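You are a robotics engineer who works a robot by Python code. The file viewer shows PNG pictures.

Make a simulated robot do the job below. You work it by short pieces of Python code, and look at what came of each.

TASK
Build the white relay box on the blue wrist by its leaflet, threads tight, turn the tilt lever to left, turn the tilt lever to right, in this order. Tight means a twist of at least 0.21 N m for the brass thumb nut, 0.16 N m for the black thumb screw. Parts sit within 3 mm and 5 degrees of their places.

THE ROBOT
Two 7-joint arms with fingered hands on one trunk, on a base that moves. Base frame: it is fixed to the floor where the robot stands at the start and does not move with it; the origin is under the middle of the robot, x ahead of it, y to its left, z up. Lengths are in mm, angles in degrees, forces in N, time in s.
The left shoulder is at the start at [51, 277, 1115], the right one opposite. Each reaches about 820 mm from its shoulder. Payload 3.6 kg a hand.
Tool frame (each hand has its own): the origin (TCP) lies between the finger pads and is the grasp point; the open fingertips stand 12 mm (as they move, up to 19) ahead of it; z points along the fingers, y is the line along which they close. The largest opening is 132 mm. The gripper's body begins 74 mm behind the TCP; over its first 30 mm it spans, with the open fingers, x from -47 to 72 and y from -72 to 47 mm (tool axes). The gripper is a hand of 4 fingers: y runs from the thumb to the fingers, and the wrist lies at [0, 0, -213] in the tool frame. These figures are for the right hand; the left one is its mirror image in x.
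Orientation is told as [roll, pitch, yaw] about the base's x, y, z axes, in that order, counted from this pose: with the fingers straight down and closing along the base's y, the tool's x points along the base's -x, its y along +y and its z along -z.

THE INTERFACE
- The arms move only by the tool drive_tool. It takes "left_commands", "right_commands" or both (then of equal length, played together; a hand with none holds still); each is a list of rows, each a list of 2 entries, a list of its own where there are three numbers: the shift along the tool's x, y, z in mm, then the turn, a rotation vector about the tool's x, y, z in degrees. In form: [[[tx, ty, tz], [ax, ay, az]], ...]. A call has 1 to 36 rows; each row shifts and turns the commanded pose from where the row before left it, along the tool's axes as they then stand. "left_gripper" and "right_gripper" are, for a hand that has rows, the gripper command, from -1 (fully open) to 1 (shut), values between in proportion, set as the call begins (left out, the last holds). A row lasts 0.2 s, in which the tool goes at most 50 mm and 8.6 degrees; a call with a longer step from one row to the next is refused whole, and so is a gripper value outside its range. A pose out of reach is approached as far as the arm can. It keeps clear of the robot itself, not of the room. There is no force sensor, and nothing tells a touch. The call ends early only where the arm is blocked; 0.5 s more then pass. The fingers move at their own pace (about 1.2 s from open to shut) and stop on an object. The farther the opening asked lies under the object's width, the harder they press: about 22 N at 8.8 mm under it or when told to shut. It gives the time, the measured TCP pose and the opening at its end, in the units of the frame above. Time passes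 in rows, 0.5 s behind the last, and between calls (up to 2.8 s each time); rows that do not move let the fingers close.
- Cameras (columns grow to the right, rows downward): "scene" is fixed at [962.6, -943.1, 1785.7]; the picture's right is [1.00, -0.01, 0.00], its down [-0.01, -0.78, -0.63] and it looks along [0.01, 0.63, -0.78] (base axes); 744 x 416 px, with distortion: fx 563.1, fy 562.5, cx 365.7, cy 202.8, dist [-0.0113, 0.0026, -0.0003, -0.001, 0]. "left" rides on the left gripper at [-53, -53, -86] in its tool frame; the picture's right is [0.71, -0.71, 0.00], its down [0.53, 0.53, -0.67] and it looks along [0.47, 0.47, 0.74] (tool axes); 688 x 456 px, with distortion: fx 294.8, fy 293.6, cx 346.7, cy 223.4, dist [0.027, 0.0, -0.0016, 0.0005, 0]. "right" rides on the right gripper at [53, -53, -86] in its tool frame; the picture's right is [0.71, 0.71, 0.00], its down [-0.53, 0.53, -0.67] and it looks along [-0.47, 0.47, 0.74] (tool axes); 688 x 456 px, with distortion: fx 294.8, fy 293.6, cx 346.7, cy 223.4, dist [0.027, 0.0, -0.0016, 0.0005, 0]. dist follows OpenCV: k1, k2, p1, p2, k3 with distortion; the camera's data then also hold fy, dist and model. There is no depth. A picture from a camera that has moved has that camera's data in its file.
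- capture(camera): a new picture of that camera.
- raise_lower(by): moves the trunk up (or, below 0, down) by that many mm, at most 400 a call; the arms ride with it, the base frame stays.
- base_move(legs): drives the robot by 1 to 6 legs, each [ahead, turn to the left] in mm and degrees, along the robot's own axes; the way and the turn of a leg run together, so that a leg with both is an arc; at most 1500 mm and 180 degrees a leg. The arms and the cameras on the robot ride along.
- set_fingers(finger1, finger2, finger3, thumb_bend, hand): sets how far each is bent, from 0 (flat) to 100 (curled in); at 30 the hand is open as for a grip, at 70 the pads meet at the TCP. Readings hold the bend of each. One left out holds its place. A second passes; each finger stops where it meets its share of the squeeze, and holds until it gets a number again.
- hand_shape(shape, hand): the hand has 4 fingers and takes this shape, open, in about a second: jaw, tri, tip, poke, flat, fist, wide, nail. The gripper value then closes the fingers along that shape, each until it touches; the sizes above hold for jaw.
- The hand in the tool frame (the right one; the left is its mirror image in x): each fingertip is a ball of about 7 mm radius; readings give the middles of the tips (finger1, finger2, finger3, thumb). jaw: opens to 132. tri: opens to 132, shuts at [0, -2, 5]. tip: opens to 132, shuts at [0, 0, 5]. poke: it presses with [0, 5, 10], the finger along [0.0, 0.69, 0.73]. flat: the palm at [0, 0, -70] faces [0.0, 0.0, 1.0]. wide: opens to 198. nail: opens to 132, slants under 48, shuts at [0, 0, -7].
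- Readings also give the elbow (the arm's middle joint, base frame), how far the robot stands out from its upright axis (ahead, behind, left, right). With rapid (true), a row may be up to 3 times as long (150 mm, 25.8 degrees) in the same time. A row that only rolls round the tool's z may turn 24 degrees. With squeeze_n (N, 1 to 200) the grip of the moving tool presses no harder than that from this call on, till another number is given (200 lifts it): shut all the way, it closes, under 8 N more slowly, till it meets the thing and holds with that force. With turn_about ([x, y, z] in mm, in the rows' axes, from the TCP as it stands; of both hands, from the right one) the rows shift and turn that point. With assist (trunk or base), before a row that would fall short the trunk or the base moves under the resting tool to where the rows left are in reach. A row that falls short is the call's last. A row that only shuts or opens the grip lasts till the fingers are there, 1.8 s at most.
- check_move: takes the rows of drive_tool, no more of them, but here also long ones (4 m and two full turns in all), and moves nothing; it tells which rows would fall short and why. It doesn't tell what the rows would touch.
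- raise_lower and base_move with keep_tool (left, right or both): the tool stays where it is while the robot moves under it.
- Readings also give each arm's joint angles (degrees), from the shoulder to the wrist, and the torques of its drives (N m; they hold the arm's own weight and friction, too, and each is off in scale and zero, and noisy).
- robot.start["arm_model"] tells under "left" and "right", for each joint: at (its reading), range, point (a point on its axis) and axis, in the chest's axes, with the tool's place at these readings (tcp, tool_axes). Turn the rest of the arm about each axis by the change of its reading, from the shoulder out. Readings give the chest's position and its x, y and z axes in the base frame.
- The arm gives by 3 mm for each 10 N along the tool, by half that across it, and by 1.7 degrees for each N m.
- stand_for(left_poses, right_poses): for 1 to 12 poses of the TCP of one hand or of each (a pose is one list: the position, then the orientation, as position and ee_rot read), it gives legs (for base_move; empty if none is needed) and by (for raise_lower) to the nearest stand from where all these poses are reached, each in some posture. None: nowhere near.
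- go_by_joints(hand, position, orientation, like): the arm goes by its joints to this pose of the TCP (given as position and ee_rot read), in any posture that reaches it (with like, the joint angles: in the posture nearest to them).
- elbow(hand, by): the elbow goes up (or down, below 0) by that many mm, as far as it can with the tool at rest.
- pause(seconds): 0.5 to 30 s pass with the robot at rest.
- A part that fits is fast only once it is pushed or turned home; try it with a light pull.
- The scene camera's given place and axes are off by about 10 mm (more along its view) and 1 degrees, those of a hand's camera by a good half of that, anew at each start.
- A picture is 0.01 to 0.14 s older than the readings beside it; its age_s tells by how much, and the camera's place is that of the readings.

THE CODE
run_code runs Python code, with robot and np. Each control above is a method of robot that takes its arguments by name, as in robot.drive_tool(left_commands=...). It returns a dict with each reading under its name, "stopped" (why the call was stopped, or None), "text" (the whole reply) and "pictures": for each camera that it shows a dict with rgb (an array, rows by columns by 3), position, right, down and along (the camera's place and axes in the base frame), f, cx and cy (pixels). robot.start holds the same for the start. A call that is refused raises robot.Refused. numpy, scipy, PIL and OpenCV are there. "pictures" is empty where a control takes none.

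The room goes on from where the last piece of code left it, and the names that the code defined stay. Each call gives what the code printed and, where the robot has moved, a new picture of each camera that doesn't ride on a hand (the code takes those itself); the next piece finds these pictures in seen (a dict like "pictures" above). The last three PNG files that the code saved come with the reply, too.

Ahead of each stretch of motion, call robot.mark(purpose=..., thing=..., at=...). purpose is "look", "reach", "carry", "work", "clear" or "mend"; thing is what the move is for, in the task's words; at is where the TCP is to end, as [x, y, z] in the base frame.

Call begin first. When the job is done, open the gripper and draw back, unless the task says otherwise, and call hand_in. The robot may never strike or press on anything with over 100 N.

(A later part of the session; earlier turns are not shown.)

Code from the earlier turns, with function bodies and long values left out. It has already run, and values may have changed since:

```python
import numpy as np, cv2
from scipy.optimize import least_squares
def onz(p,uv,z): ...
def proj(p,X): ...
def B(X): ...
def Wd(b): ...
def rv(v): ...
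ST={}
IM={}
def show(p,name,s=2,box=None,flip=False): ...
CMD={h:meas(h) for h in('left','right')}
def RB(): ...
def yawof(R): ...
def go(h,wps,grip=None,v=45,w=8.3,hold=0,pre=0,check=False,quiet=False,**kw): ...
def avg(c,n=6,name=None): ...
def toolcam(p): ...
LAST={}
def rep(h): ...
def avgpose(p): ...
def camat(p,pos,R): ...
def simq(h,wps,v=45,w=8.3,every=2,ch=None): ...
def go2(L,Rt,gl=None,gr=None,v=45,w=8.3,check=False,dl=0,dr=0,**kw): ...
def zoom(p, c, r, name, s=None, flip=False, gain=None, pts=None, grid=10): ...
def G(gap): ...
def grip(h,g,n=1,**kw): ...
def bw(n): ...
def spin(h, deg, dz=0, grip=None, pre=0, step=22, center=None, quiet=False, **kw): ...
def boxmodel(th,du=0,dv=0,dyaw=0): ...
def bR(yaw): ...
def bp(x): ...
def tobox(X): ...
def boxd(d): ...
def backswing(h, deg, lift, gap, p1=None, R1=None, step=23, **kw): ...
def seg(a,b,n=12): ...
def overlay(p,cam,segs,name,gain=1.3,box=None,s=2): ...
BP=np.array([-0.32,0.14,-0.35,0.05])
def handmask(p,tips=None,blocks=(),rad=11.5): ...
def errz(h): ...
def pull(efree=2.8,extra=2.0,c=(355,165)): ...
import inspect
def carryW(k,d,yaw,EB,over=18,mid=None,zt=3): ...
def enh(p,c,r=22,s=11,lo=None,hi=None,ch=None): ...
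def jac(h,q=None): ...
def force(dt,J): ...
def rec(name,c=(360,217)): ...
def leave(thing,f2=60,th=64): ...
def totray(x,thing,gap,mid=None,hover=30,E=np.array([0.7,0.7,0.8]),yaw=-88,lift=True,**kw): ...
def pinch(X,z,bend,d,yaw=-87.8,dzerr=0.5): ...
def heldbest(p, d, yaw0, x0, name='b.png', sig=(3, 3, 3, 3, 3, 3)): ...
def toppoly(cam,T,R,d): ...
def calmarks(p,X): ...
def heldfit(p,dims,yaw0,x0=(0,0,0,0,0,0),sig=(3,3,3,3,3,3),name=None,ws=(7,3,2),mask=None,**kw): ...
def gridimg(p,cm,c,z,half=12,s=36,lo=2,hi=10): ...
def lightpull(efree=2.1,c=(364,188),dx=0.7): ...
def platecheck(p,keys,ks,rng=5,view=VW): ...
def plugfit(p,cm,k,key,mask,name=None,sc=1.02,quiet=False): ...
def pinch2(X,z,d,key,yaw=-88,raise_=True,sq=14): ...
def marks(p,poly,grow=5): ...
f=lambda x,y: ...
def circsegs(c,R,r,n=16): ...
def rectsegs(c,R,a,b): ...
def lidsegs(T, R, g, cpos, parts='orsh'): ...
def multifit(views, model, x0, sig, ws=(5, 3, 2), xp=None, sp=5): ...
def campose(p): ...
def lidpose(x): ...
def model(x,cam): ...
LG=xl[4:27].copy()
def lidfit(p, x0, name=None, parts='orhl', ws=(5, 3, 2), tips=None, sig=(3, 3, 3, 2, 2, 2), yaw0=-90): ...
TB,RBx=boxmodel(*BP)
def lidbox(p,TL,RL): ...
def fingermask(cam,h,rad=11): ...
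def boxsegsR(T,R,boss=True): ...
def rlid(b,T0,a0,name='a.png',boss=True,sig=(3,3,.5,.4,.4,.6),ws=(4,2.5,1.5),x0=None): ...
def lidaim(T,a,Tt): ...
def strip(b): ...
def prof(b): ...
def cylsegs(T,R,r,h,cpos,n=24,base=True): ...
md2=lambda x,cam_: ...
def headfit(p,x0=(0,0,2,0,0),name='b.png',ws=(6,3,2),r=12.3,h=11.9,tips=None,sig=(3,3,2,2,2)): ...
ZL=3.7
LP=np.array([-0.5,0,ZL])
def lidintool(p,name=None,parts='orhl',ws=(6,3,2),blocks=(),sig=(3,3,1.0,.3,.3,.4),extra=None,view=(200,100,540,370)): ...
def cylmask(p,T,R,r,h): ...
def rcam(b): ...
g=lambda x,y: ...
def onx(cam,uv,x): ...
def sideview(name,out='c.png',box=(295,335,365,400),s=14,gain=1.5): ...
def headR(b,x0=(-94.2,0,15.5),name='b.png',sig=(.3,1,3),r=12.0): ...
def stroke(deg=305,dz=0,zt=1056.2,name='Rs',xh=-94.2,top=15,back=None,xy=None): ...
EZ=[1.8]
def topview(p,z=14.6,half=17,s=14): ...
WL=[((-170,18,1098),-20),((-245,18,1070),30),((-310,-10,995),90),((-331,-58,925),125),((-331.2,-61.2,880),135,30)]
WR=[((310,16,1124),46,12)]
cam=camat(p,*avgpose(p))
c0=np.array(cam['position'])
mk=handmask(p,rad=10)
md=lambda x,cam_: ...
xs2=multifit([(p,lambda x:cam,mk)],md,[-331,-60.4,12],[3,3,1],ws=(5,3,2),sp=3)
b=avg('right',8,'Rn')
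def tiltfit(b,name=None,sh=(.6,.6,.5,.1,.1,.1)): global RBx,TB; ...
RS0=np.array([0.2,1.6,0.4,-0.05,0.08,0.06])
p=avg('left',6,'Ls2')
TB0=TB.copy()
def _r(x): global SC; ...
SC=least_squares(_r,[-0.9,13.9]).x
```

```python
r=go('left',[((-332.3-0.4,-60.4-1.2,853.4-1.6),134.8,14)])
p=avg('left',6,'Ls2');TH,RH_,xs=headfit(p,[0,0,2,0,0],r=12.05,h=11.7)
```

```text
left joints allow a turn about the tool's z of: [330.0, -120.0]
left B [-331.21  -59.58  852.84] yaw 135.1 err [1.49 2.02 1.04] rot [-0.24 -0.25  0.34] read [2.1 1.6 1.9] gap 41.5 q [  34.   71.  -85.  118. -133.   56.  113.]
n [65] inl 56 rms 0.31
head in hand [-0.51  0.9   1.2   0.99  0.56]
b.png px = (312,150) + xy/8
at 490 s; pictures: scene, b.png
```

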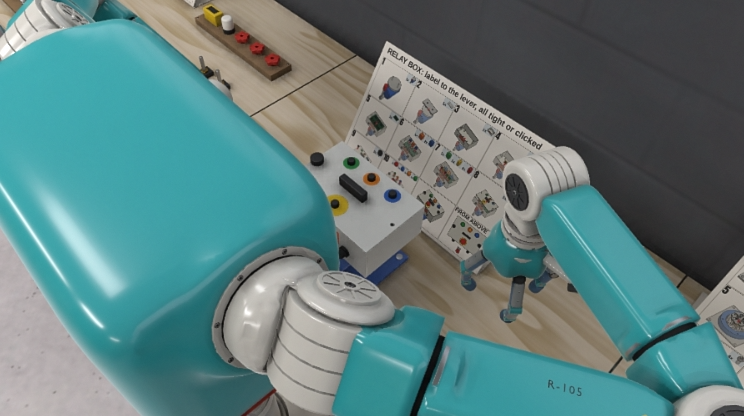

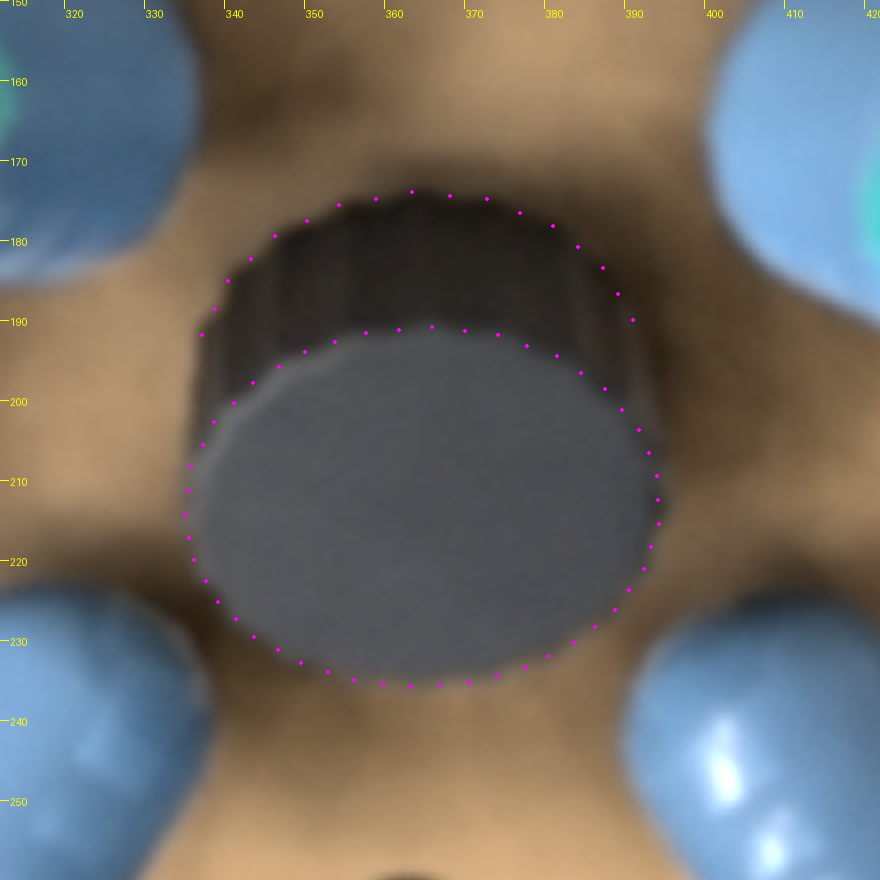

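```python
r=grip('left',G(17.5),squeeze_n=15)
robot.mark(purpose='carry',thing='black thumb screw',at=[float(v) for v in bw([94.2,0,22])])
c0=B(CMD['left'][0]);tg=bp([93.7,0,ZL+36])-[1.0,1.5,2.0]
W_=[(c0+[0,0,24],CMD['left'][1],9),((-320,-32,950),135,42),((-272,12,1050),135),((-185,16,1106),bR(135)),((50,16,1106),bR(135)),(tg+[-8,0,18],bR(135),40),(tg,bR(135),12)]
simq('left',W_,every=4)
r=go('left',W_)
p=avg('left',8,'Ls3');TH,RH_,xs=headfit(p,[0,0,1,0,0],r=12.05,h=11.7);print(ST['left_fingertips'])
Tl,Rl=lidintool(p,'a.png',extra=cylmask(p,TH,RH_,12.3,12));print('head top in lid',(Rl.T@(TH-Tl)).round(2))
b=avg('right',12,'Rs3');cR=tiltfit(b);show(b['rgb']*1.4,'c.png',12,(295,305,380,385),flip=True)
```

```text
left t 491.4 gap 24.0 [65.0, 65.0, 65.0, 63.0] [[-16.3, 0.6, 3.9], [0.5, 16.5, 4.8], [15.7, -0.4, 3.5], [0.6, -18.2, 4.0]]
1 [-333.  -62.  860.] [  34.   71.  -85.  119. -133.   56.  113.] 0.0 [-538. -165. 1249.] 389
5 [-320.  -32.  950.] [  44.   78.  -80.  129. -120.   65.  112.] 0.0 [-545. -153. 1300.] 366
9 [-243.   13. 1069.] [  63.   70.  -72.  132. -101.   81.  121.] 0.0 [-510.  -86. 1332.] 362
13 [-107.   16. 1106.] [ 75.  45. -71. 125. -96.  90. 141.] 0.0 [-394.    8. 1322.] 375
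17 [  50.   16. 1106.] [ 83.  16. -73. 102. -97.  91. 147.] 0.0 [-237.   38. 1317.] 341
left joints allow a turn about the tool's z of: [310.0, -30.0]
left B [  93.81   16.58 1075.82] yaw 136.7 err [0.46 1.33 1.92] rot [-0.02 -0.14 -0.21] read [1.3 1.4 1.7] gap 23.8 q [ 85.   8. -76.  92. -98.  88. 145.]
n [27] inl 25 rms 0.35
head in hand [ 2.34  0.5   1.51 -0.57  1.06]
b.png px = (312,150) + xy/8
[[-16.3, 0.6, 3.9], [0.8, 14.4, 3.3], [15.7, -0.4, 3.5], [0.6, -18.2, 4.0]]
n [71] inl 66 rms 0.42
lid shift [ 1.37 -0.87  0.65  0.52 -0.01 -0.22] hand in lid [92.29  1.39 35.25]
head top in lid [94.3   2.68 33.73]
n [115] inl 115 rms 0.29
tilt 0.34 shift [-0.25  1.42  0.16 -0.09  0.08  0.13]
at 496 s; pictures: scene, b.png, a.png, c.png
```

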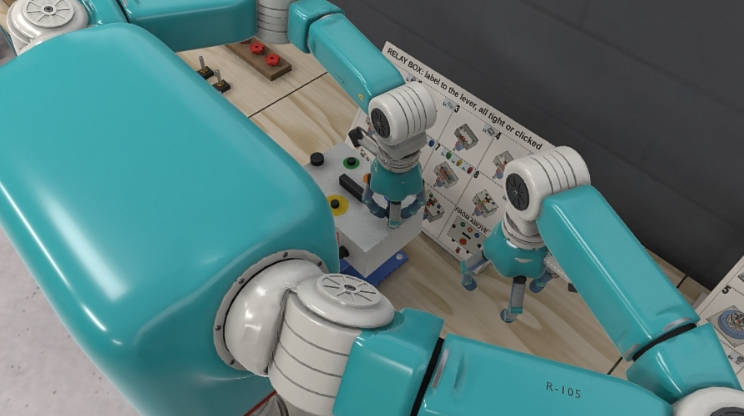

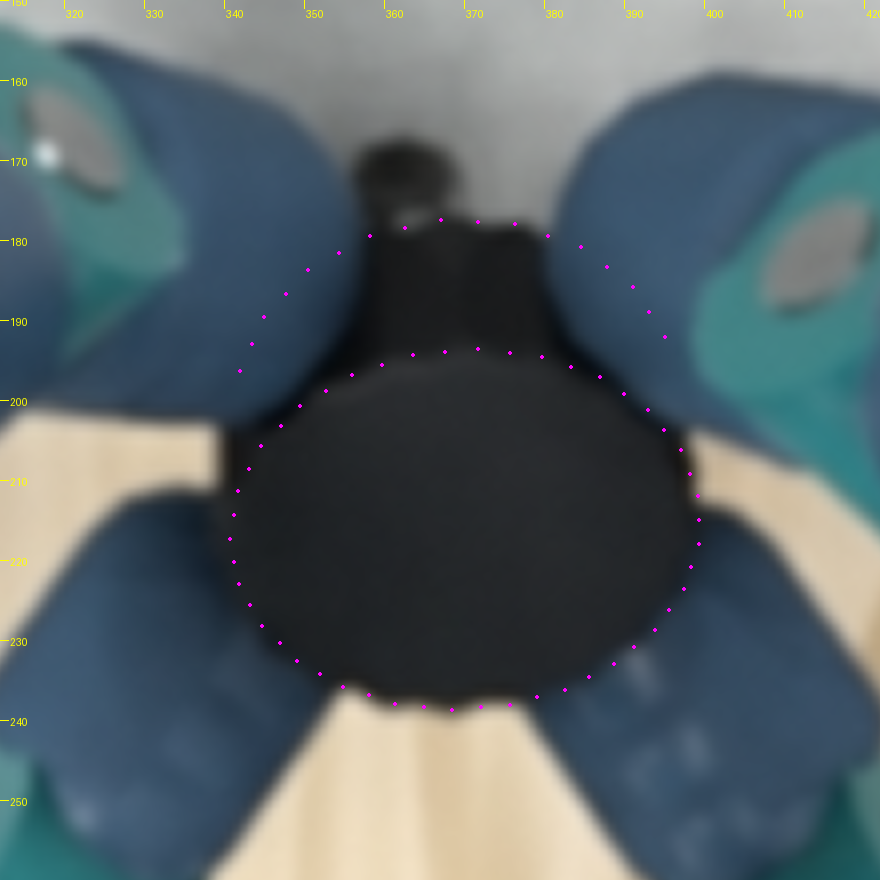

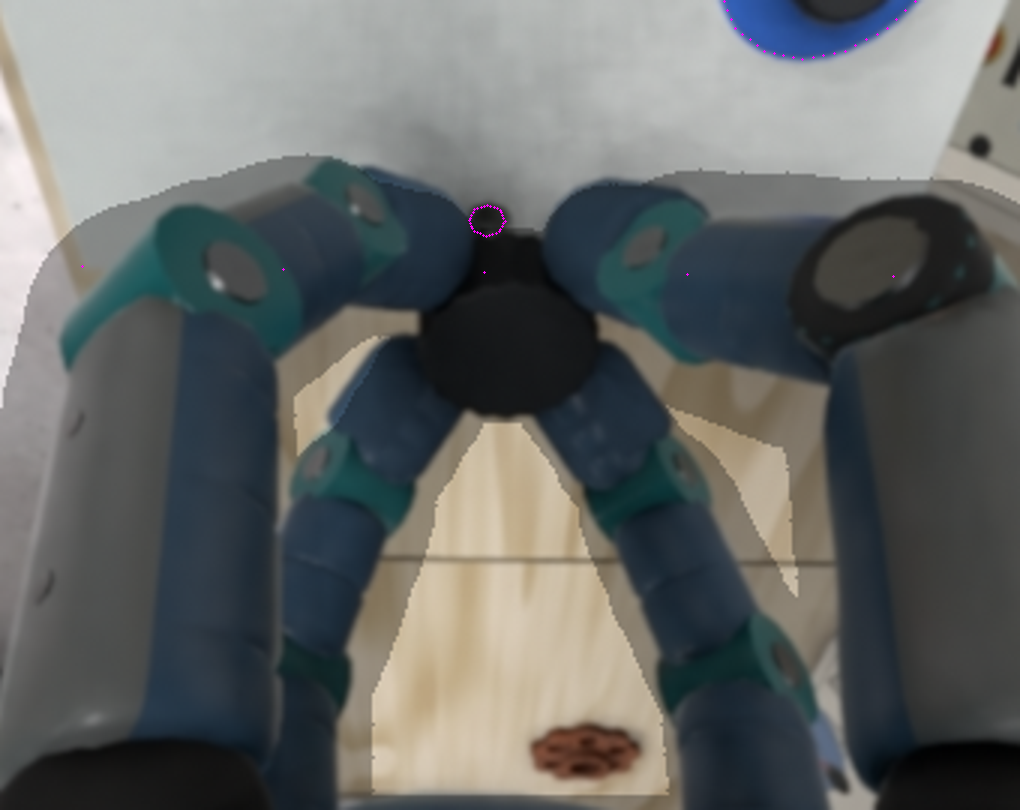

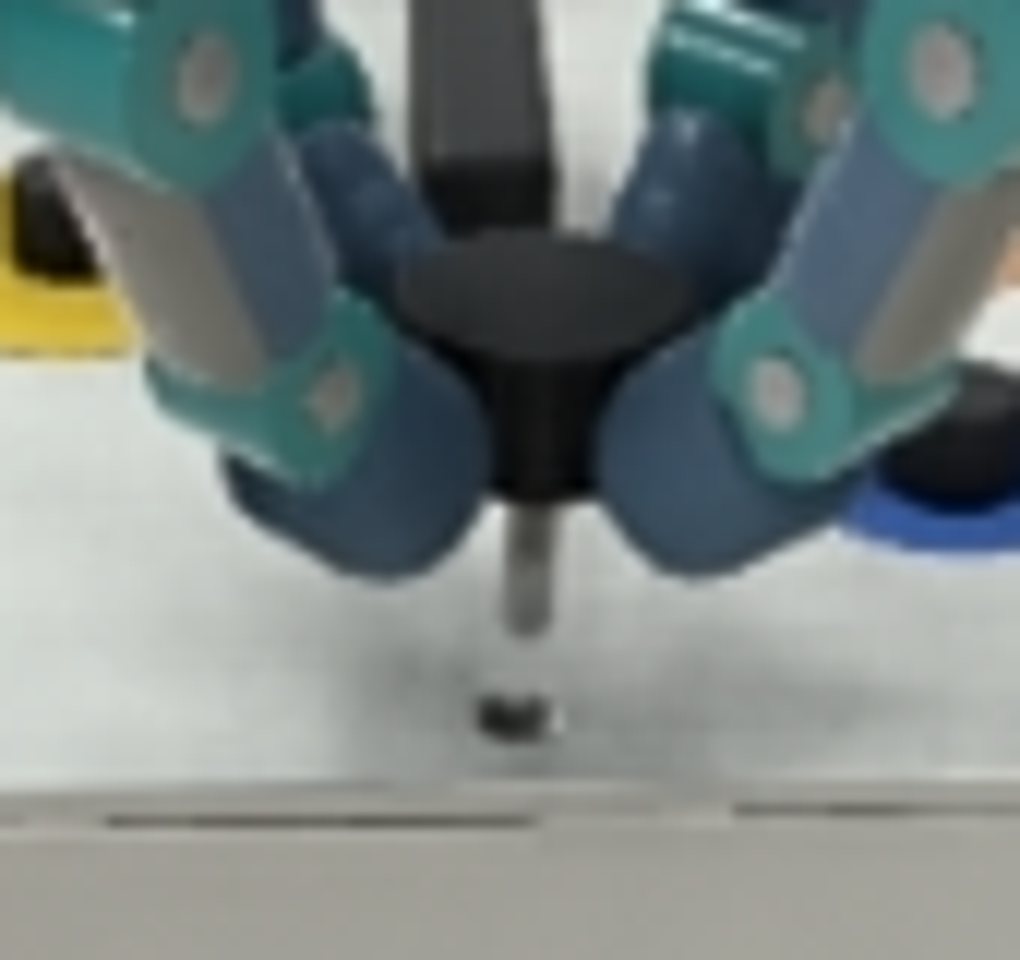

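```python
def inlid(cam,uv,x):
    return onx(cam,uv,x+LP[0])-LP
g=lambda x,y:(380-x/12-.5,385-y/12-.5)
print('hole',tobox(onz(cR,g(514,717),bw(LP+[94,0,0])[2]))-LP)
for x_ in(93,94.3):print(x_,'top',inlid(cR,g(547,294),x_).round(2),'shank top',inlid(cR,g(529,515),x_).round(2),'tip',inlid(cR,g(527,637),x_+2).round(2))
c=np.array(toolcam(p)['position'])
for k in(1,.98):print((Rl.T@(c+(TH-c)*k-Tl)).round(2))
```

```text
hole [93.75 -0.06 -0.  ]
93 top [93.    1.93 36.48] shank top [93.    0.89 18.08] tip [95.    0.86  8.18]
94.3 top [94.3   1.86 37.05] shank top [94.3   0.82 18.73] tip [96.3   0.78  8.88]
[94.3   2.68 33.73]
[92.71  2.52 35.57]
at 496 s; pictures: none, as the robot has not moved
```

```python
c0=B(CMD['left'][0]);r=go('left',[(c0+boxd([1.6,-1.1,-6.3]),None,3.5)])
p=avg('left',8,'Ls4');TH,RH_,xs=headfit(p,xs,r=12.05,h=11.7,name='b.png');Tl,Rl=lidintool(p,None,extra=cylmask(p,TH,RH_,12.3,12))
for k in(1,.975):print((Rl.T@(c+(TH-c)*k-Tl)).round(2))
b=avg('right',12,'Rs4');show(b['rgb']*1.4,'c.png',12,(295,305,380,385),flip=True)
```

```text
left joints allow a turn about the tool's z of: [310.0, -30.0]
left B [  94.98   16.26 1069.78] yaw 136.8 err [0.02 2.06 2.19] rot [-0.12 -0.09 -0.15] read [0.1 1.7 3.2] gap 23.8 q [ 84.   8. -77.  92. -98.  87. 146.]
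n [29] inl 28 rms 0.33
head in hand [ 2.62  0.59  1.9  -0.63  1.66]
b.png px = (312,150) + xy/8
n [67] inl 65 rms 0.21
lid shift [ 1.3  -0.87  1.41  0.29 -0.11 -0.23] hand in lid [93.89  0.89 28.15]
[96.15  2.31 26.23]
[94.17  2.09 28.54]
at 497 s; pictures: scene, b.png, c.png
```

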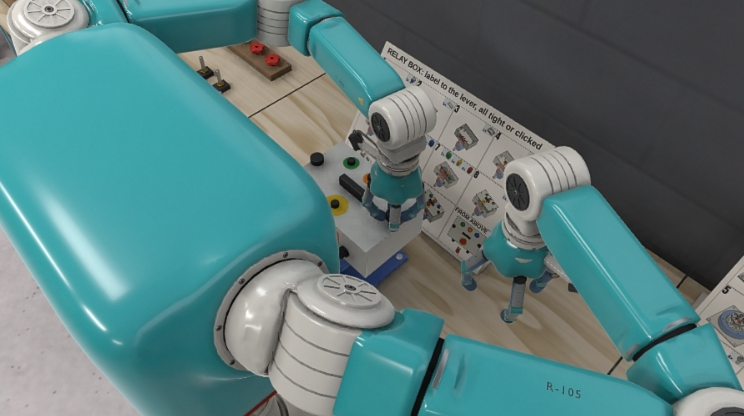

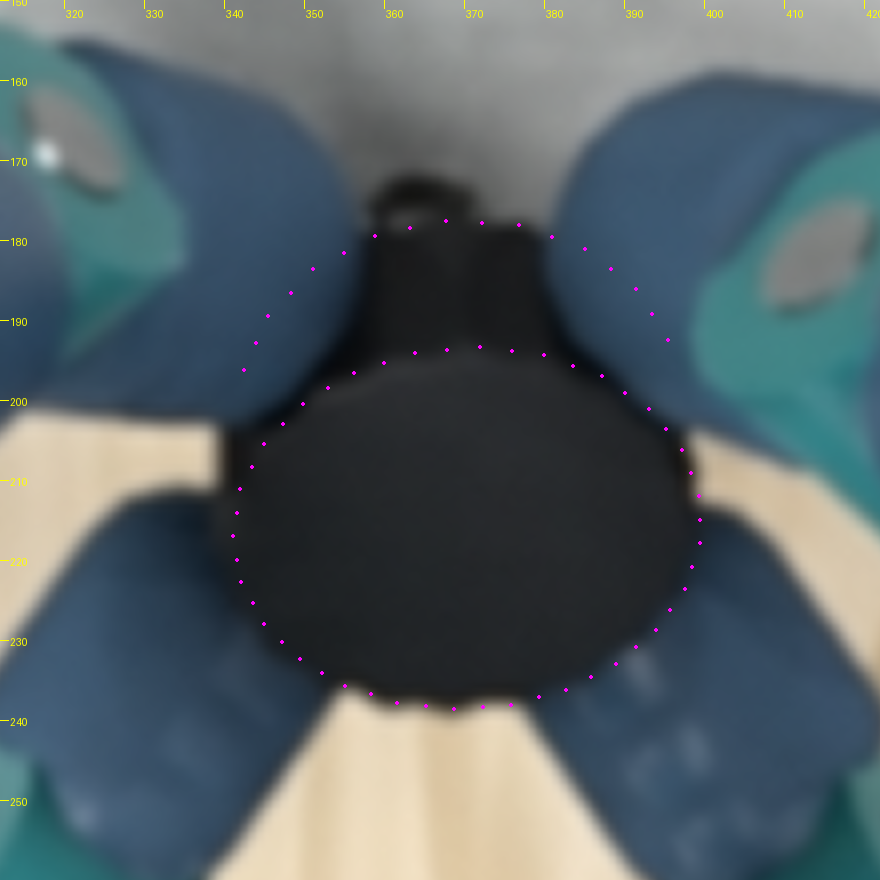

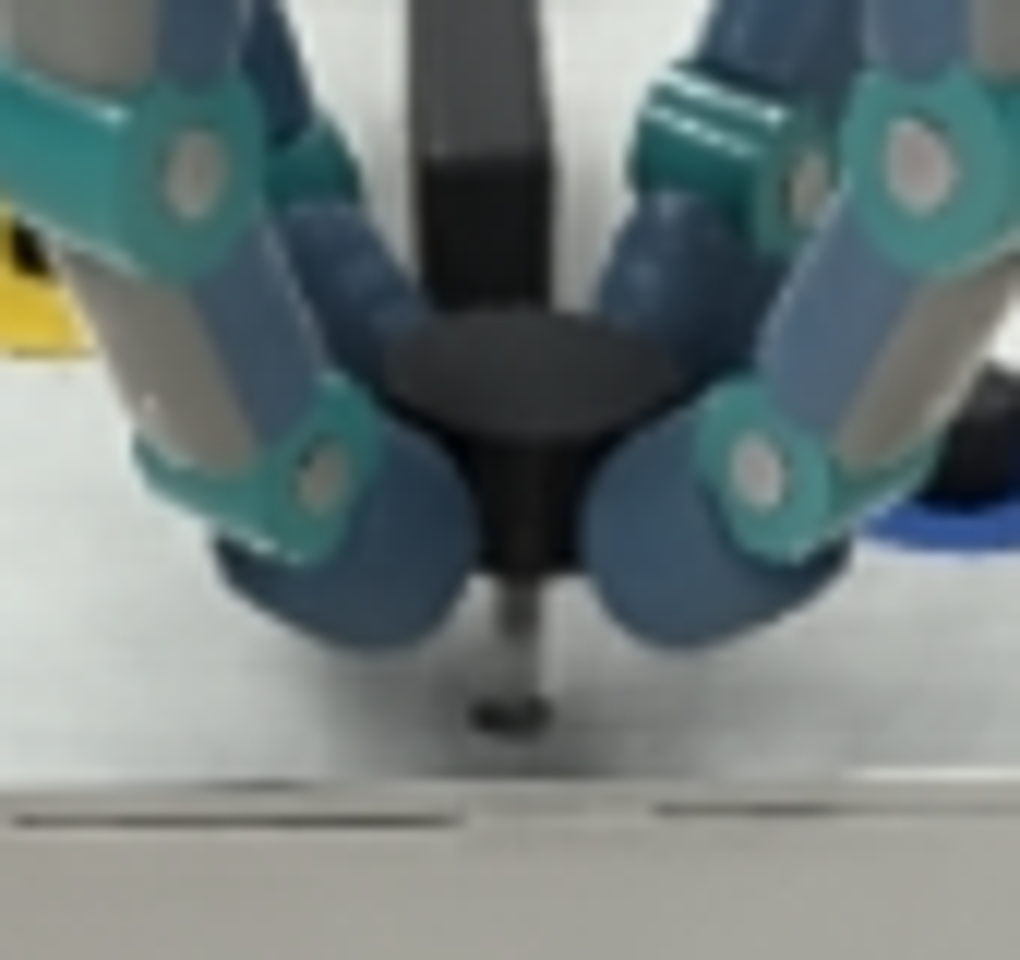

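```python
t0=np.array(ST['left_joint torques']);e0=errz('left');c0=B(CMD['left'][0])
r=go('left',[(c0+boxd([0,-0.2,-4]),None,3),(c0+boxd([0,-1.0,-13.4]),None,3.2)]);print('err',errz('left')-e0,'force',force(np.array(ST['left_joint torques'])-t0,jac('left')).round(1))
p=avg('left',8,'Ls5');TH,RH_,xs=headfit(p,xs,r=12.05,h=11.7,name='a.png');Tl,Rl=lidintool(p,None,extra=cylmask(p,TH,RH_,12.3,12))
b=avg('right',12,'Rs5');show(b['rgb']*1.4,'c.png',12,(295,305,380,385),flip=True)
def headR(b,x0=(94.2,0,16.5),name='b.png',sig=(.3,1,3),r=12.0):
    cR=tiltfit(b);c0=np.array(cR['position']);md=lambda x,cam:cylsegs(bw(LP+x[:3]),RBx,r,11.7,c0,n=12)
    mk=fingermask(cR,'left',rad=8)
    x=multifit([(b,lambda x:cR,mk)],md,x0,sig,(3,2,1.5),sp=2);print('head top in lid',x.round(2))
    c=proj(cR,bw(LP+x[:3]-[0,0,5]))[0];zoom(b,c,25,name,s=16,pts=np.concatenate([proj(cR,seg(a,b_,4)) for a,b_ in md(x,cR)]));return x
hx=headR(b)
```

```text
left joints allow a turn about the tool's z of: [310.0, -40.0]
left B [  96.55   15.06 1056.24] yaw 136.8 err [1.64 1.85 2.05] rot [ 0.01 -0.12 -0.13] read [2.4 1.6 2.1] gap 21.6 q [ 83.   7. -78.  91. -99.  86. 146.]
err -0.6206601222079371 force [ 0.3 -1.2  0.4]
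n [16] inl 16 rms 0.32
head in hand [2.2  0.62 1.13 0.33 0.93]
a.png px = (312,150) + xy/8
n [72] inl 69 rms 0.23
lid shift [ 2.83 -1.86  1.76  0.18 -0.    0.52] hand in lid [93.92 -0.72 14.44]
n [92] inl 91 rms 0.29
tilt 0.37 shift [-0.    1.67  0.5  -0.03  0.12  0.09]
n [11] inl 11 rms 0.12
head top in lid [94.2  -0.04 17.12]
b.png px = (311,310) + xy/16
at 498 s; pictures: scene, a.png, c.png, b.png
```

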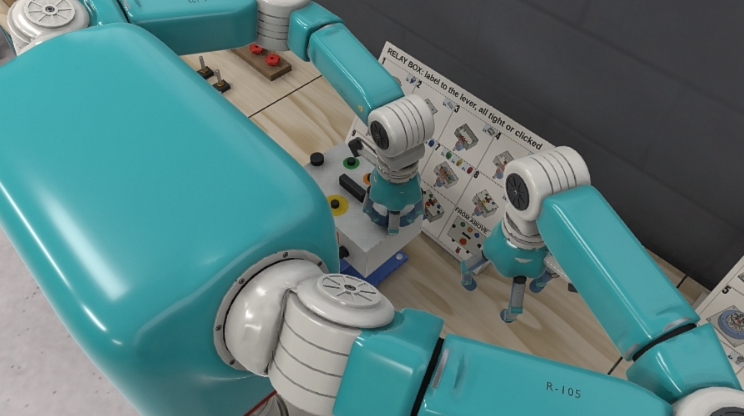

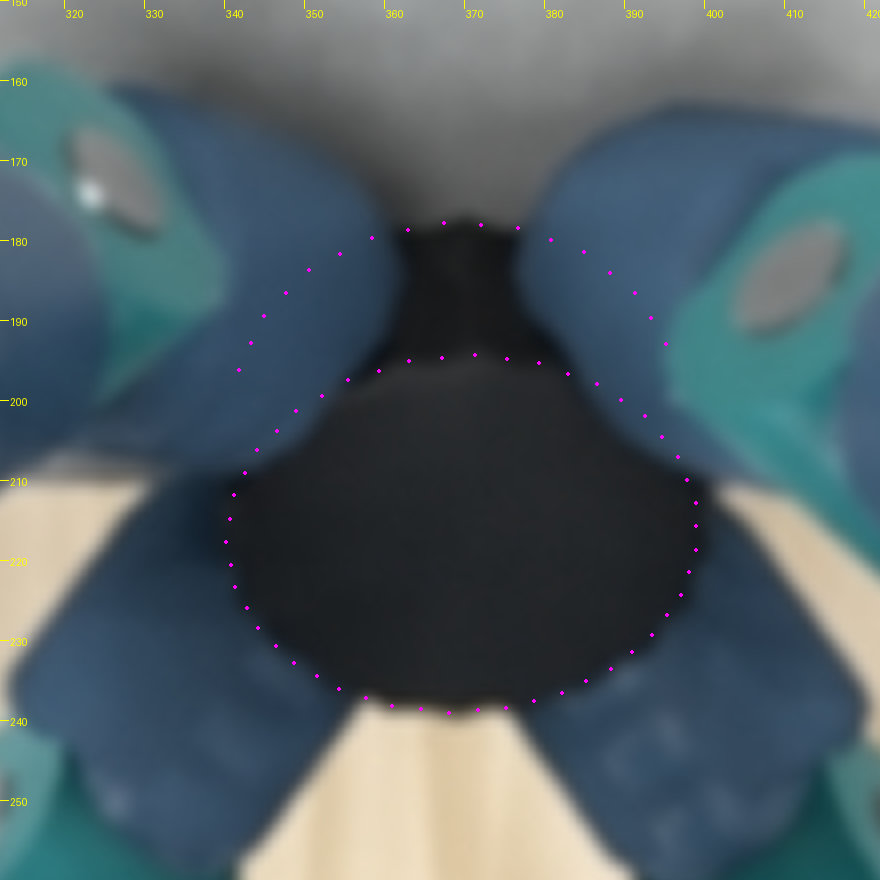

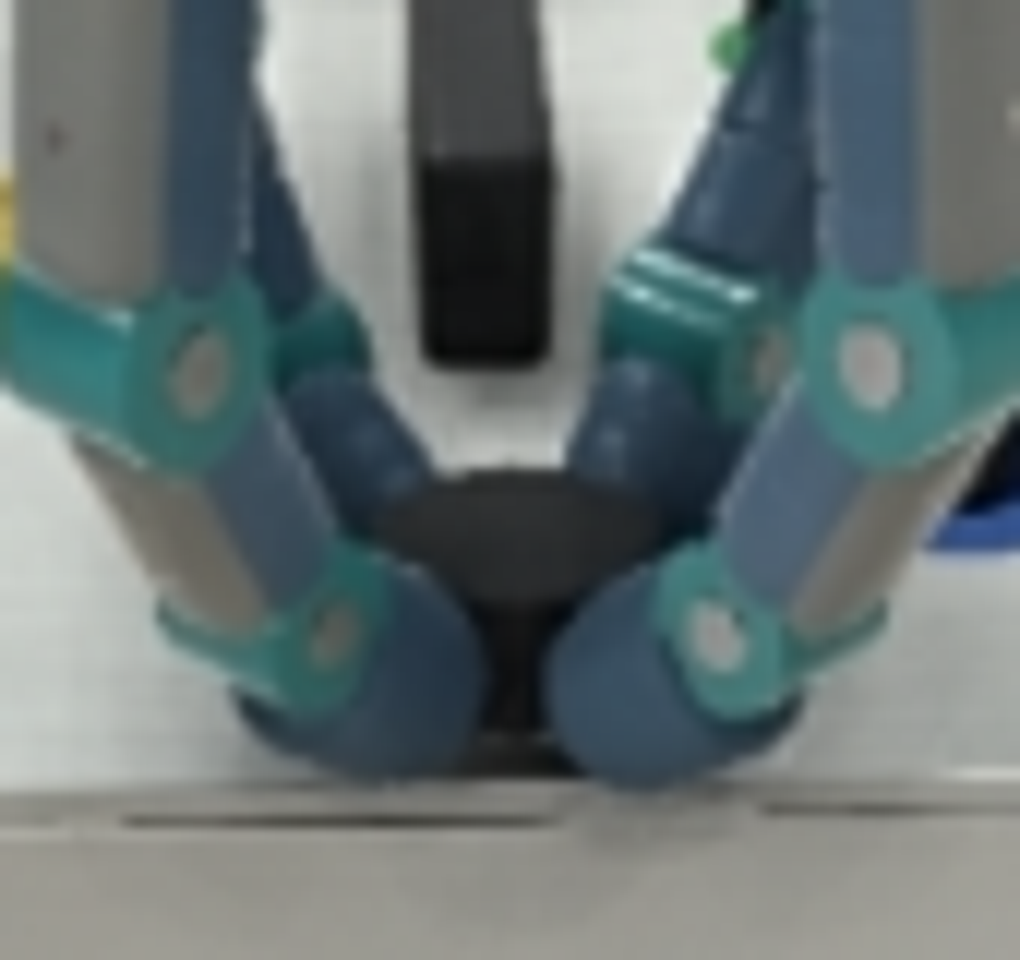

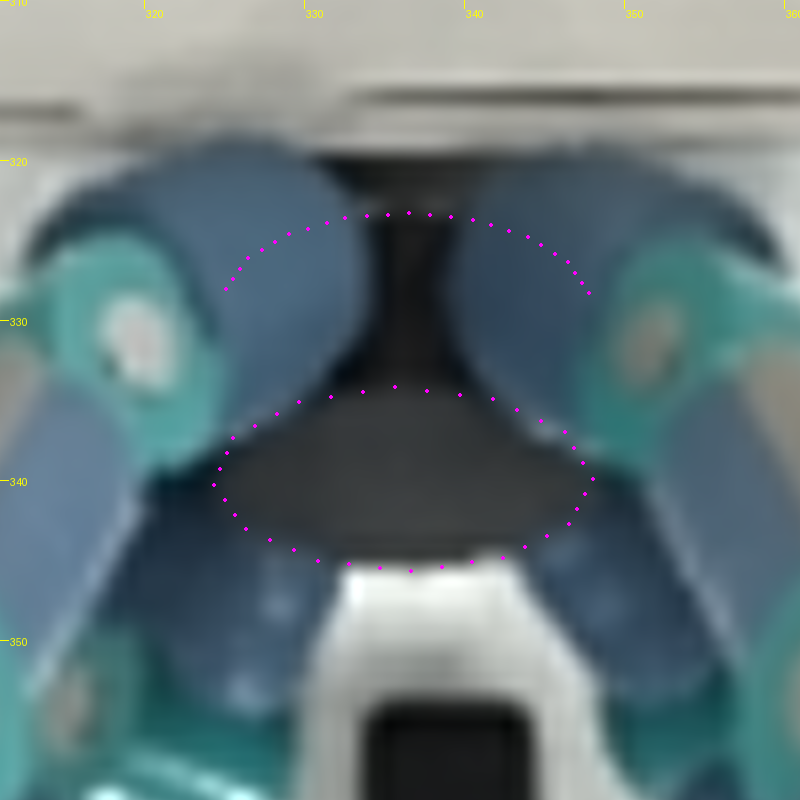

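```python
print(CMD['left'][0], B(CMD['left'][0]))
print(ST['left_joint angles'] if 'left_joint angles' in ST else ST.keys())
```

```text
[1013.43 -399.57 1054.19] [  94.91   13.2  1054.19]
[83.3, 7.4, -78.3, 91.0, -99.3, 86.3, 145.5]
at 498 s; pictures: none, as the robot has not moved
```

```python
robot.mark(purpose='work',thing='black thumb screw',at=[float(v) for v in CMD['left'][0].round(0)])
rep('left');print(errz('left'))
r=spin('left',-300,dz=-0.5,step=22)
print(ST['left_finger_gap'],ST['left_fingertips'],errz('left'))
p=avg('left',4,'Lend');show(p['rgb'],'a.png',2)
b=avg('right',8,'Rs');show(b['rgb']*1.4,'c.png',12,(295,305,380,385),flip=True)
```

```text
left B [  96.55   15.06 1056.24] yaw 136.8 err [1.64 1.85 2.05] rot [ 0.01 -0.12 -0.13] read [2.4 1.6 2.1] gap 21.6 q [ 83.   7. -78.  91. -99.  86. 146.]
2.0827225144437307
left joints allow a turn about the tool's z of: [10.0, -340.0]
left B [  96.42   15.63 1055.54] yaw -163.2 err [1.51 2.43 1.85] rot [-0.26 -0.21 -0.14] read [2.6 3.3 1.8] gap 21.7 q [  91.    8.  -86.   91.  -92.   77. -154.]
   torque [10.56, 4.88, 7.52, 1.54, 0.63, 0.33, -0.13] t 501.7
21.7 [[-12.9, -0.8, 4.1], [-0.2, 12.1, 3.4], [13.5, -0.3, 3.7], [0.6, -15.0, 4.2]] 1.8332652798219442
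at 502 s; pictures: scene, a.png, c.png
```

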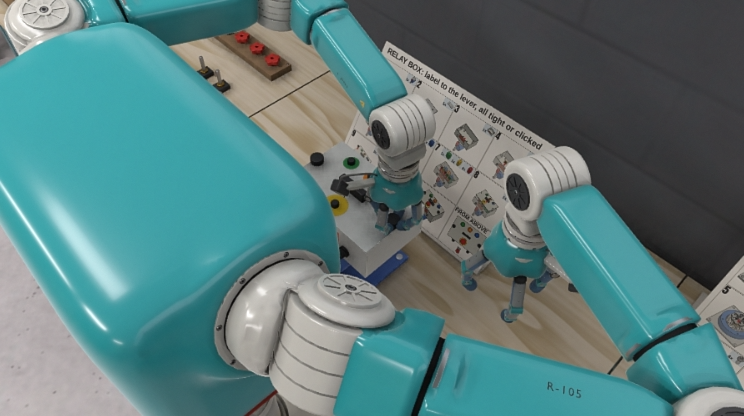

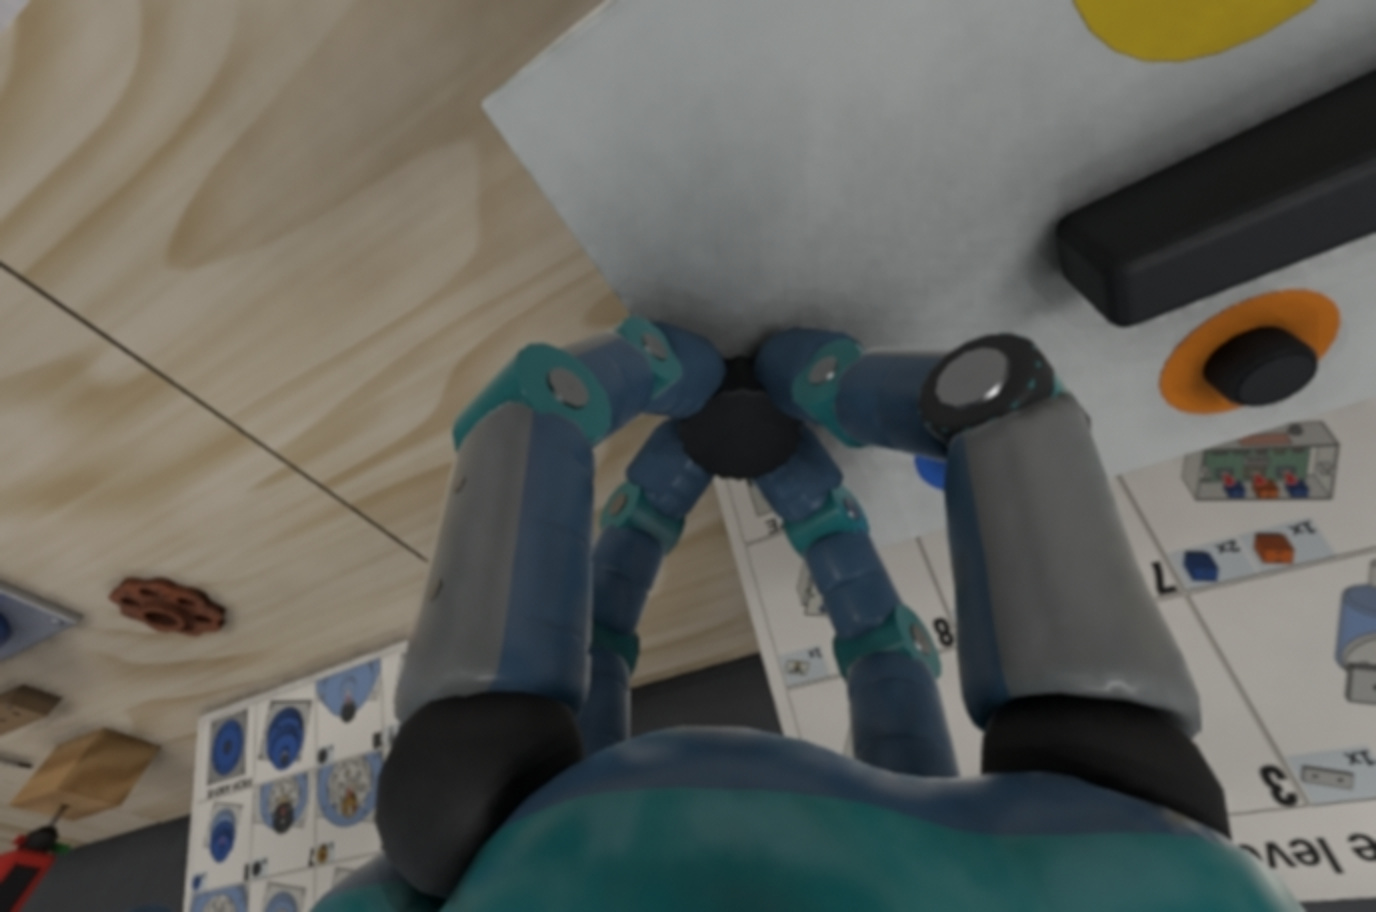

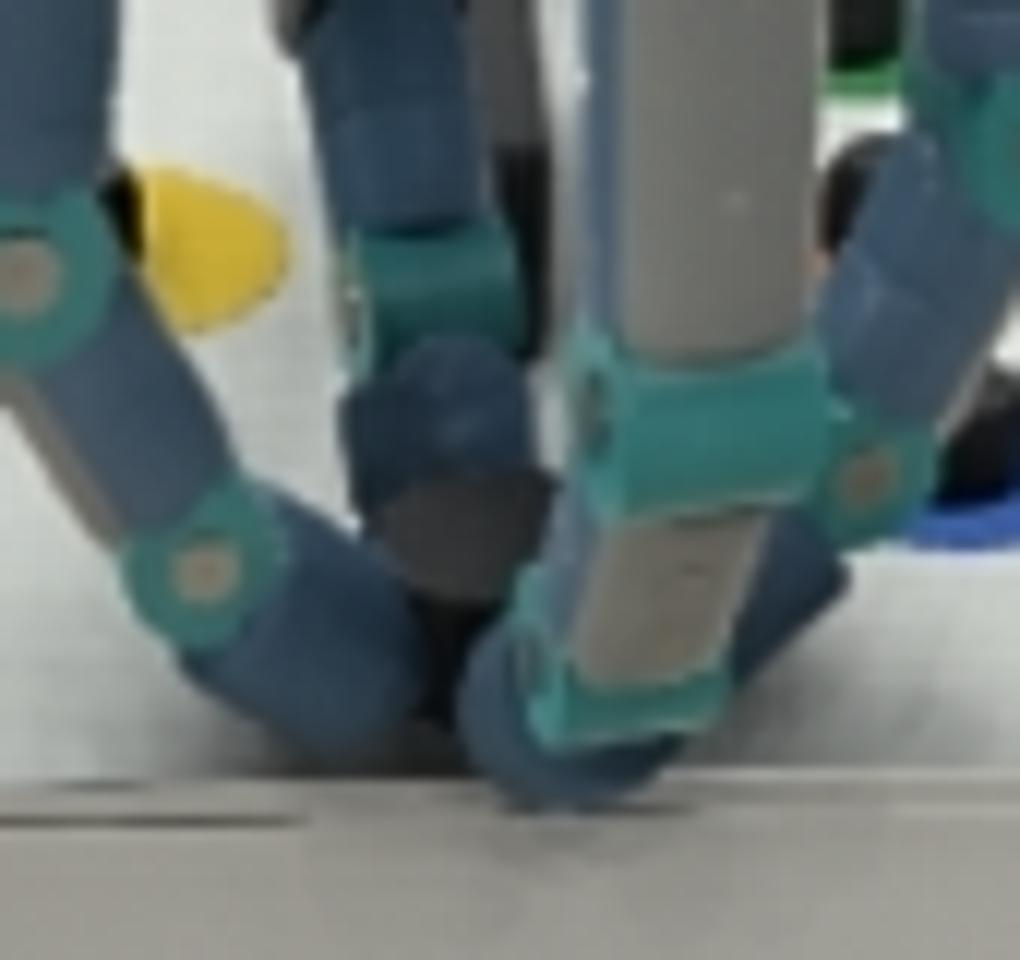

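```python
r=backswing('left',300,2.0,35,p1=CMD['left'][0]+[0,0,1.2],rapid=True,step=23)
rep('left');print(errz('left'),EZ)
b=avg('right',10,'Rs');hx=headR(b,(94.2,0,16.4))
show(b['rgb']*1.4,'c.png',12,(295,305,380,385),flip=True)
```

```text
left joints allow a turn about the tool's z of: [310.0, -40.0]
left B [  95.48   16.21 1057.69] yaw 137.1 err [0.57 3.01 2.8 ] rot [-0.04 -0.13  0.14] read [1.5 3.2 2.9] gap 35.6 q [ 84.   8. -80.  91. -98.  84. 146.]
   torque [11.43, 2.55, 8.54, 1.08, 0.24, 0.2, -0.18] t 506.0
left B [  95.48   16.21 1057.69] yaw 137.1 err [0.57 3.01 2.8 ] rot [-0.04 -0.13  0.14] read [1.5 3.2 2.9] gap 35.6 q [ 84.   8. -80.  91. -98.  84. 146.]
2.8585735671017574 [1.8]
n [80] inl 80 rms 0.28
tilt 0.41 shift [ 0.12  1.68  0.47 -0.03  0.1   0.07]
n [28] inl 28 rms 0.16
head top in lid [94.19 -0.3  16.73]
b.png px = (312,310) + xy/16
at 506 s; pictures: scene, b.png, c.png
```

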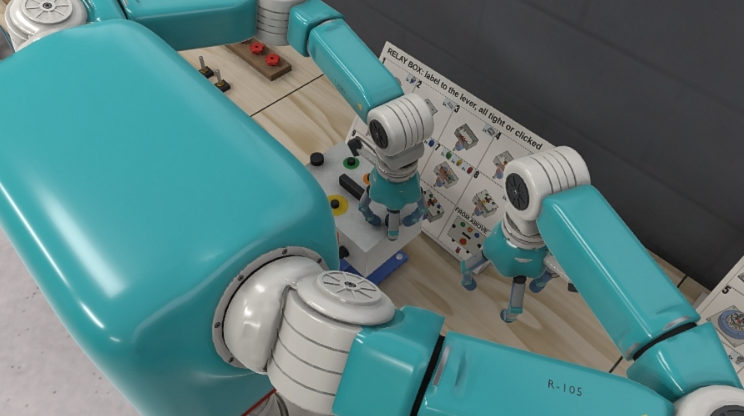

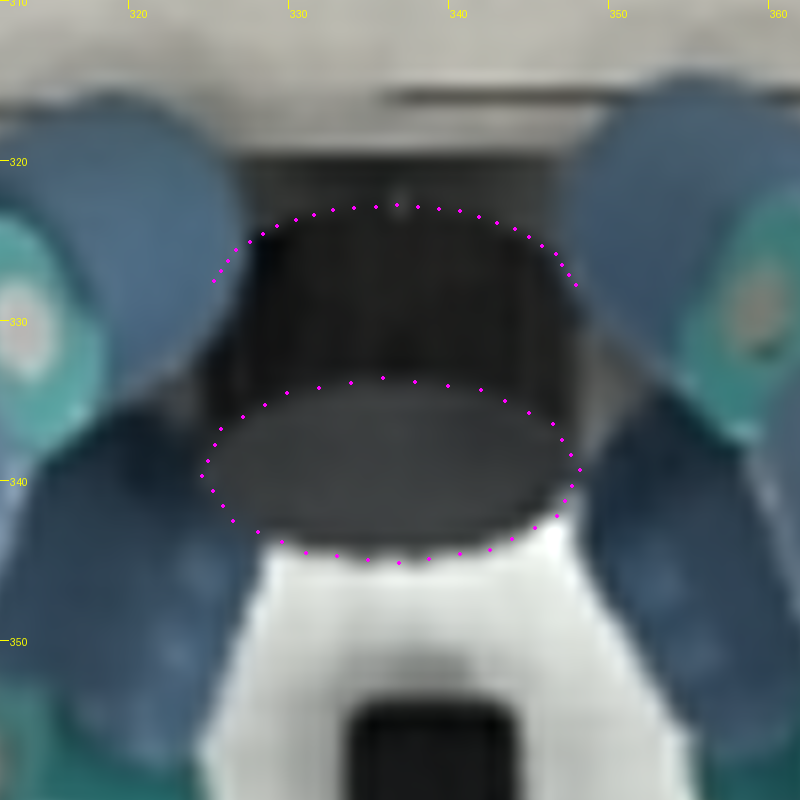

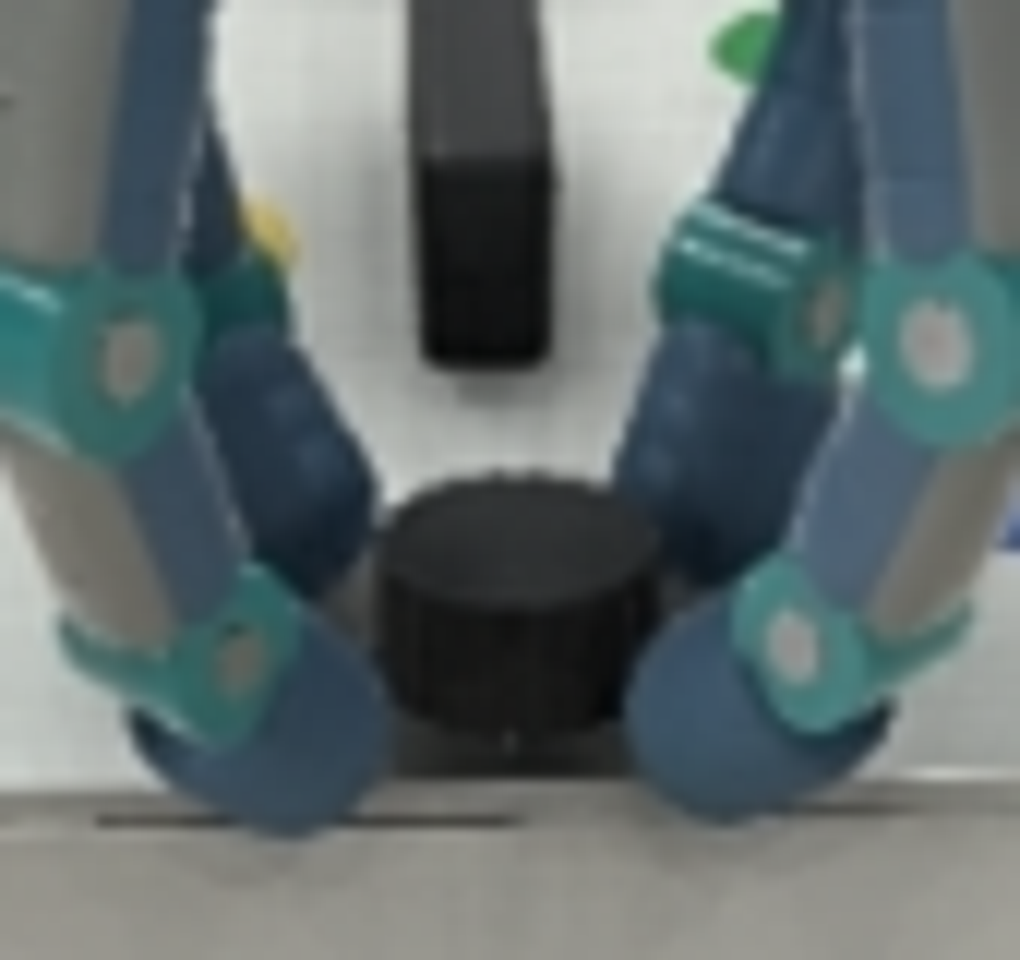

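```python
print(B(bw(LP+[94.2,0,0])))
out=stroke(top=16.1,xh=94.2,zt=1056.5);print(out);rep('left')
```

```text
[  94.05   16.74 1039.92]
left B [  95.35   15.43 1056.18] yaw -167.8 err [0.44 2.23 1.29] rot [-0.1  -0.17  0.27] read [1.  3.  2.6] gap 25.0 q [  91.    9.  -86.   91.  -92.   77. -158.]
   torque [12.32, 3.14, 10.99, 1.78, 0.8, 0.02, -0.06] t 510.5
   gap 25.0 [[-15.5, -0.4, 4.0], [0.3, 16.0, 3.7], [15.8, 0.2, 3.7], [0.2, -15.8, 3.3]]
left joints allow a turn about the tool's z of: [310.0, -40.0]
left B [  94.89   13.53 1058.38] yaw 137.0 err [-0.02  0.33  3.68] rot [-0.05 -0.42  0.04] read [ 1.5 -0.6  4.1] gap 35.0 q [ 85.   8. -80.  91. -98.  84. 146.]
   torque [11.69, 2.69, 8.75, 0.86, 0.22, 0.2, -0.03] t 514.4
n [77] inl 76 rms 0.32
tilt 0.30 shift [ 0.06  1.6   0.46 -0.04  0.11  0.08]
n [31] inl 31 rms 0.20
head top in lid [94.19 -0.09 16.11]
b.png px = (311,310) + xy/16
(array([94.19, -0.09, 16.11]), -0.06)
left B [  94.89   13.53 1058.38] yaw 137.0 err [-0.02  0.33  3.68] rot [-0.05 -0.42  0.04] read [ 1.5 -0.6  4.1] gap 35.0 q [ 85.   8. -80.  91. -98.  84. 146.]
at 514 s; pictures: scene, b.png
```

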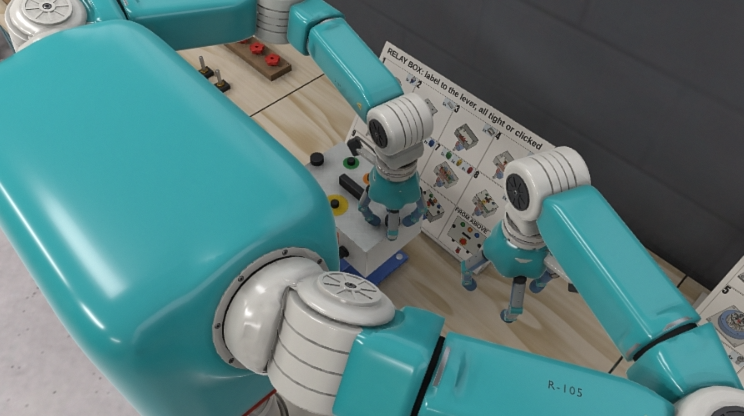

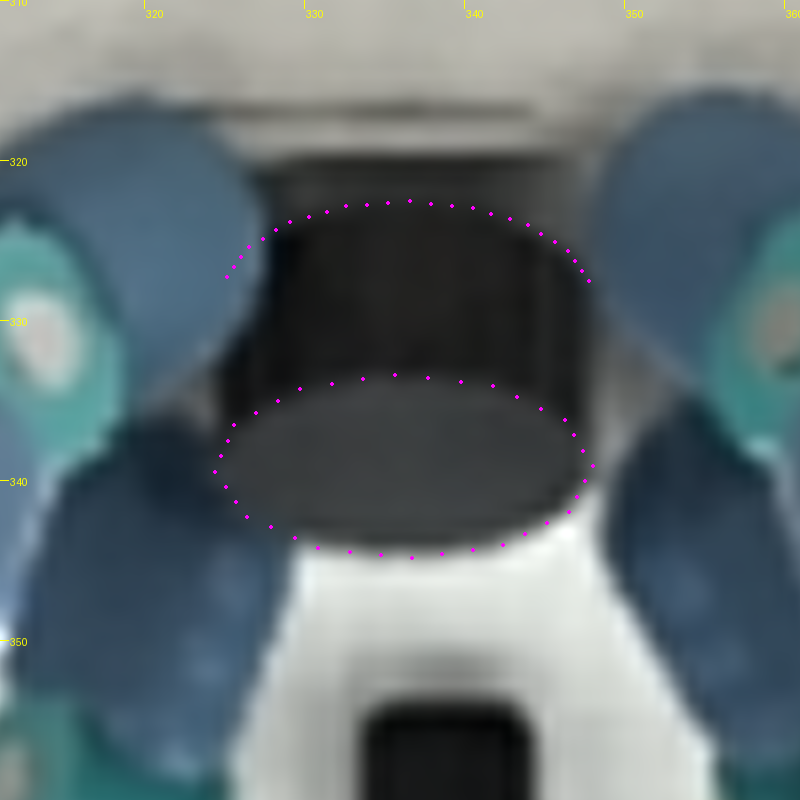

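```python
def stroke(deg=305,dz=0,zt=1056.2,name='Rs',xh=-94.2,top=15,back=None,xy=(0,0)):
    r=spin('left',-deg,dz=dz,step=23.5,grip=G(17.5),pre=1,squeeze_n=15,quiet=True);tq=ST['left_joint torques'][6];print('   gap',ST['left_finger_gap'],ST['left_fingertips'])
    p=avg('left',4,'Lend')
    if tq<-0.27: return None,tq
    p0,R0_=CMD['left'];up=np.clip(zt-(p0[2]+EZ[0]),-1,1.5)
    dxy=Wd([xy[0],xy[1],0])-Wd([0,0,0])
    r=backswing('left',back or deg,1.5,35,p1=p0+dxy+[0,0,up],rapid=True,step=23.5);EZ[0]=0.5*EZ[0]+0.5*(avgpose(LAST['left'])[0][2]-CMD['left'][0][2])
    b=avg('right',10,name);return headR(b,(xh,0,top)),tq
print(EZ,B(CMD['left'][0]))
out=stroke(top=15.45,xh=94.2,zt=1056.5,xy=(-0.8,1.5));print(out)
```

```text
[np.float64(2.7401494417447565)] [  94.91   13.2  1054.7 ]
left B [  96.58   15.53 1056.49] yaw -168.2 err [1.67 2.33 1.79] rot [-0.14 -0.23 -0.13] read [2.1 3.2 2.7] gap 25.2 q [  91.    8.  -87.   91.  -92.   76. -159.]
   torque [11.33, 4.93, 9.53, 1.35, 0.65, 0.16, -0.13] t 518.4
   gap 25.2 [[-15.5, 0.2, 3.6], [-1.0, 14.8, 4.2], [16.9, 0.7, 5.8], [0.0, -17.4, 4.0]]
left joints allow a turn about the tool's z of: [310.0, -40.0]
left B [  94.49   16.79 1056.15] yaw 137.0 err [0.38 2.09 2.39] rot [-0.19 -0.17  0.04] read [1.5 2.7 2.2] gap 35.3 q [ 85.   8. -81.  91. -97.  83. 146.]
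   torque [10.98, 3.35, 7.69, 0.75, 0.11, 0.09, -0.13] t 522.9
n [72] inl 71 rms 0.29
tilt 0.27 shift [ 0.    1.73  0.33 -0.04  0.08  0.07]
n [24] inl 24 rms 0.16
head top in lid [94.2  -0.29 15.48]
b.png px = (311,309) + xy/16
(array([94.2 , -0.29, 15.48]), -0.13)
at 523 s; pictures: scene, b.png
```

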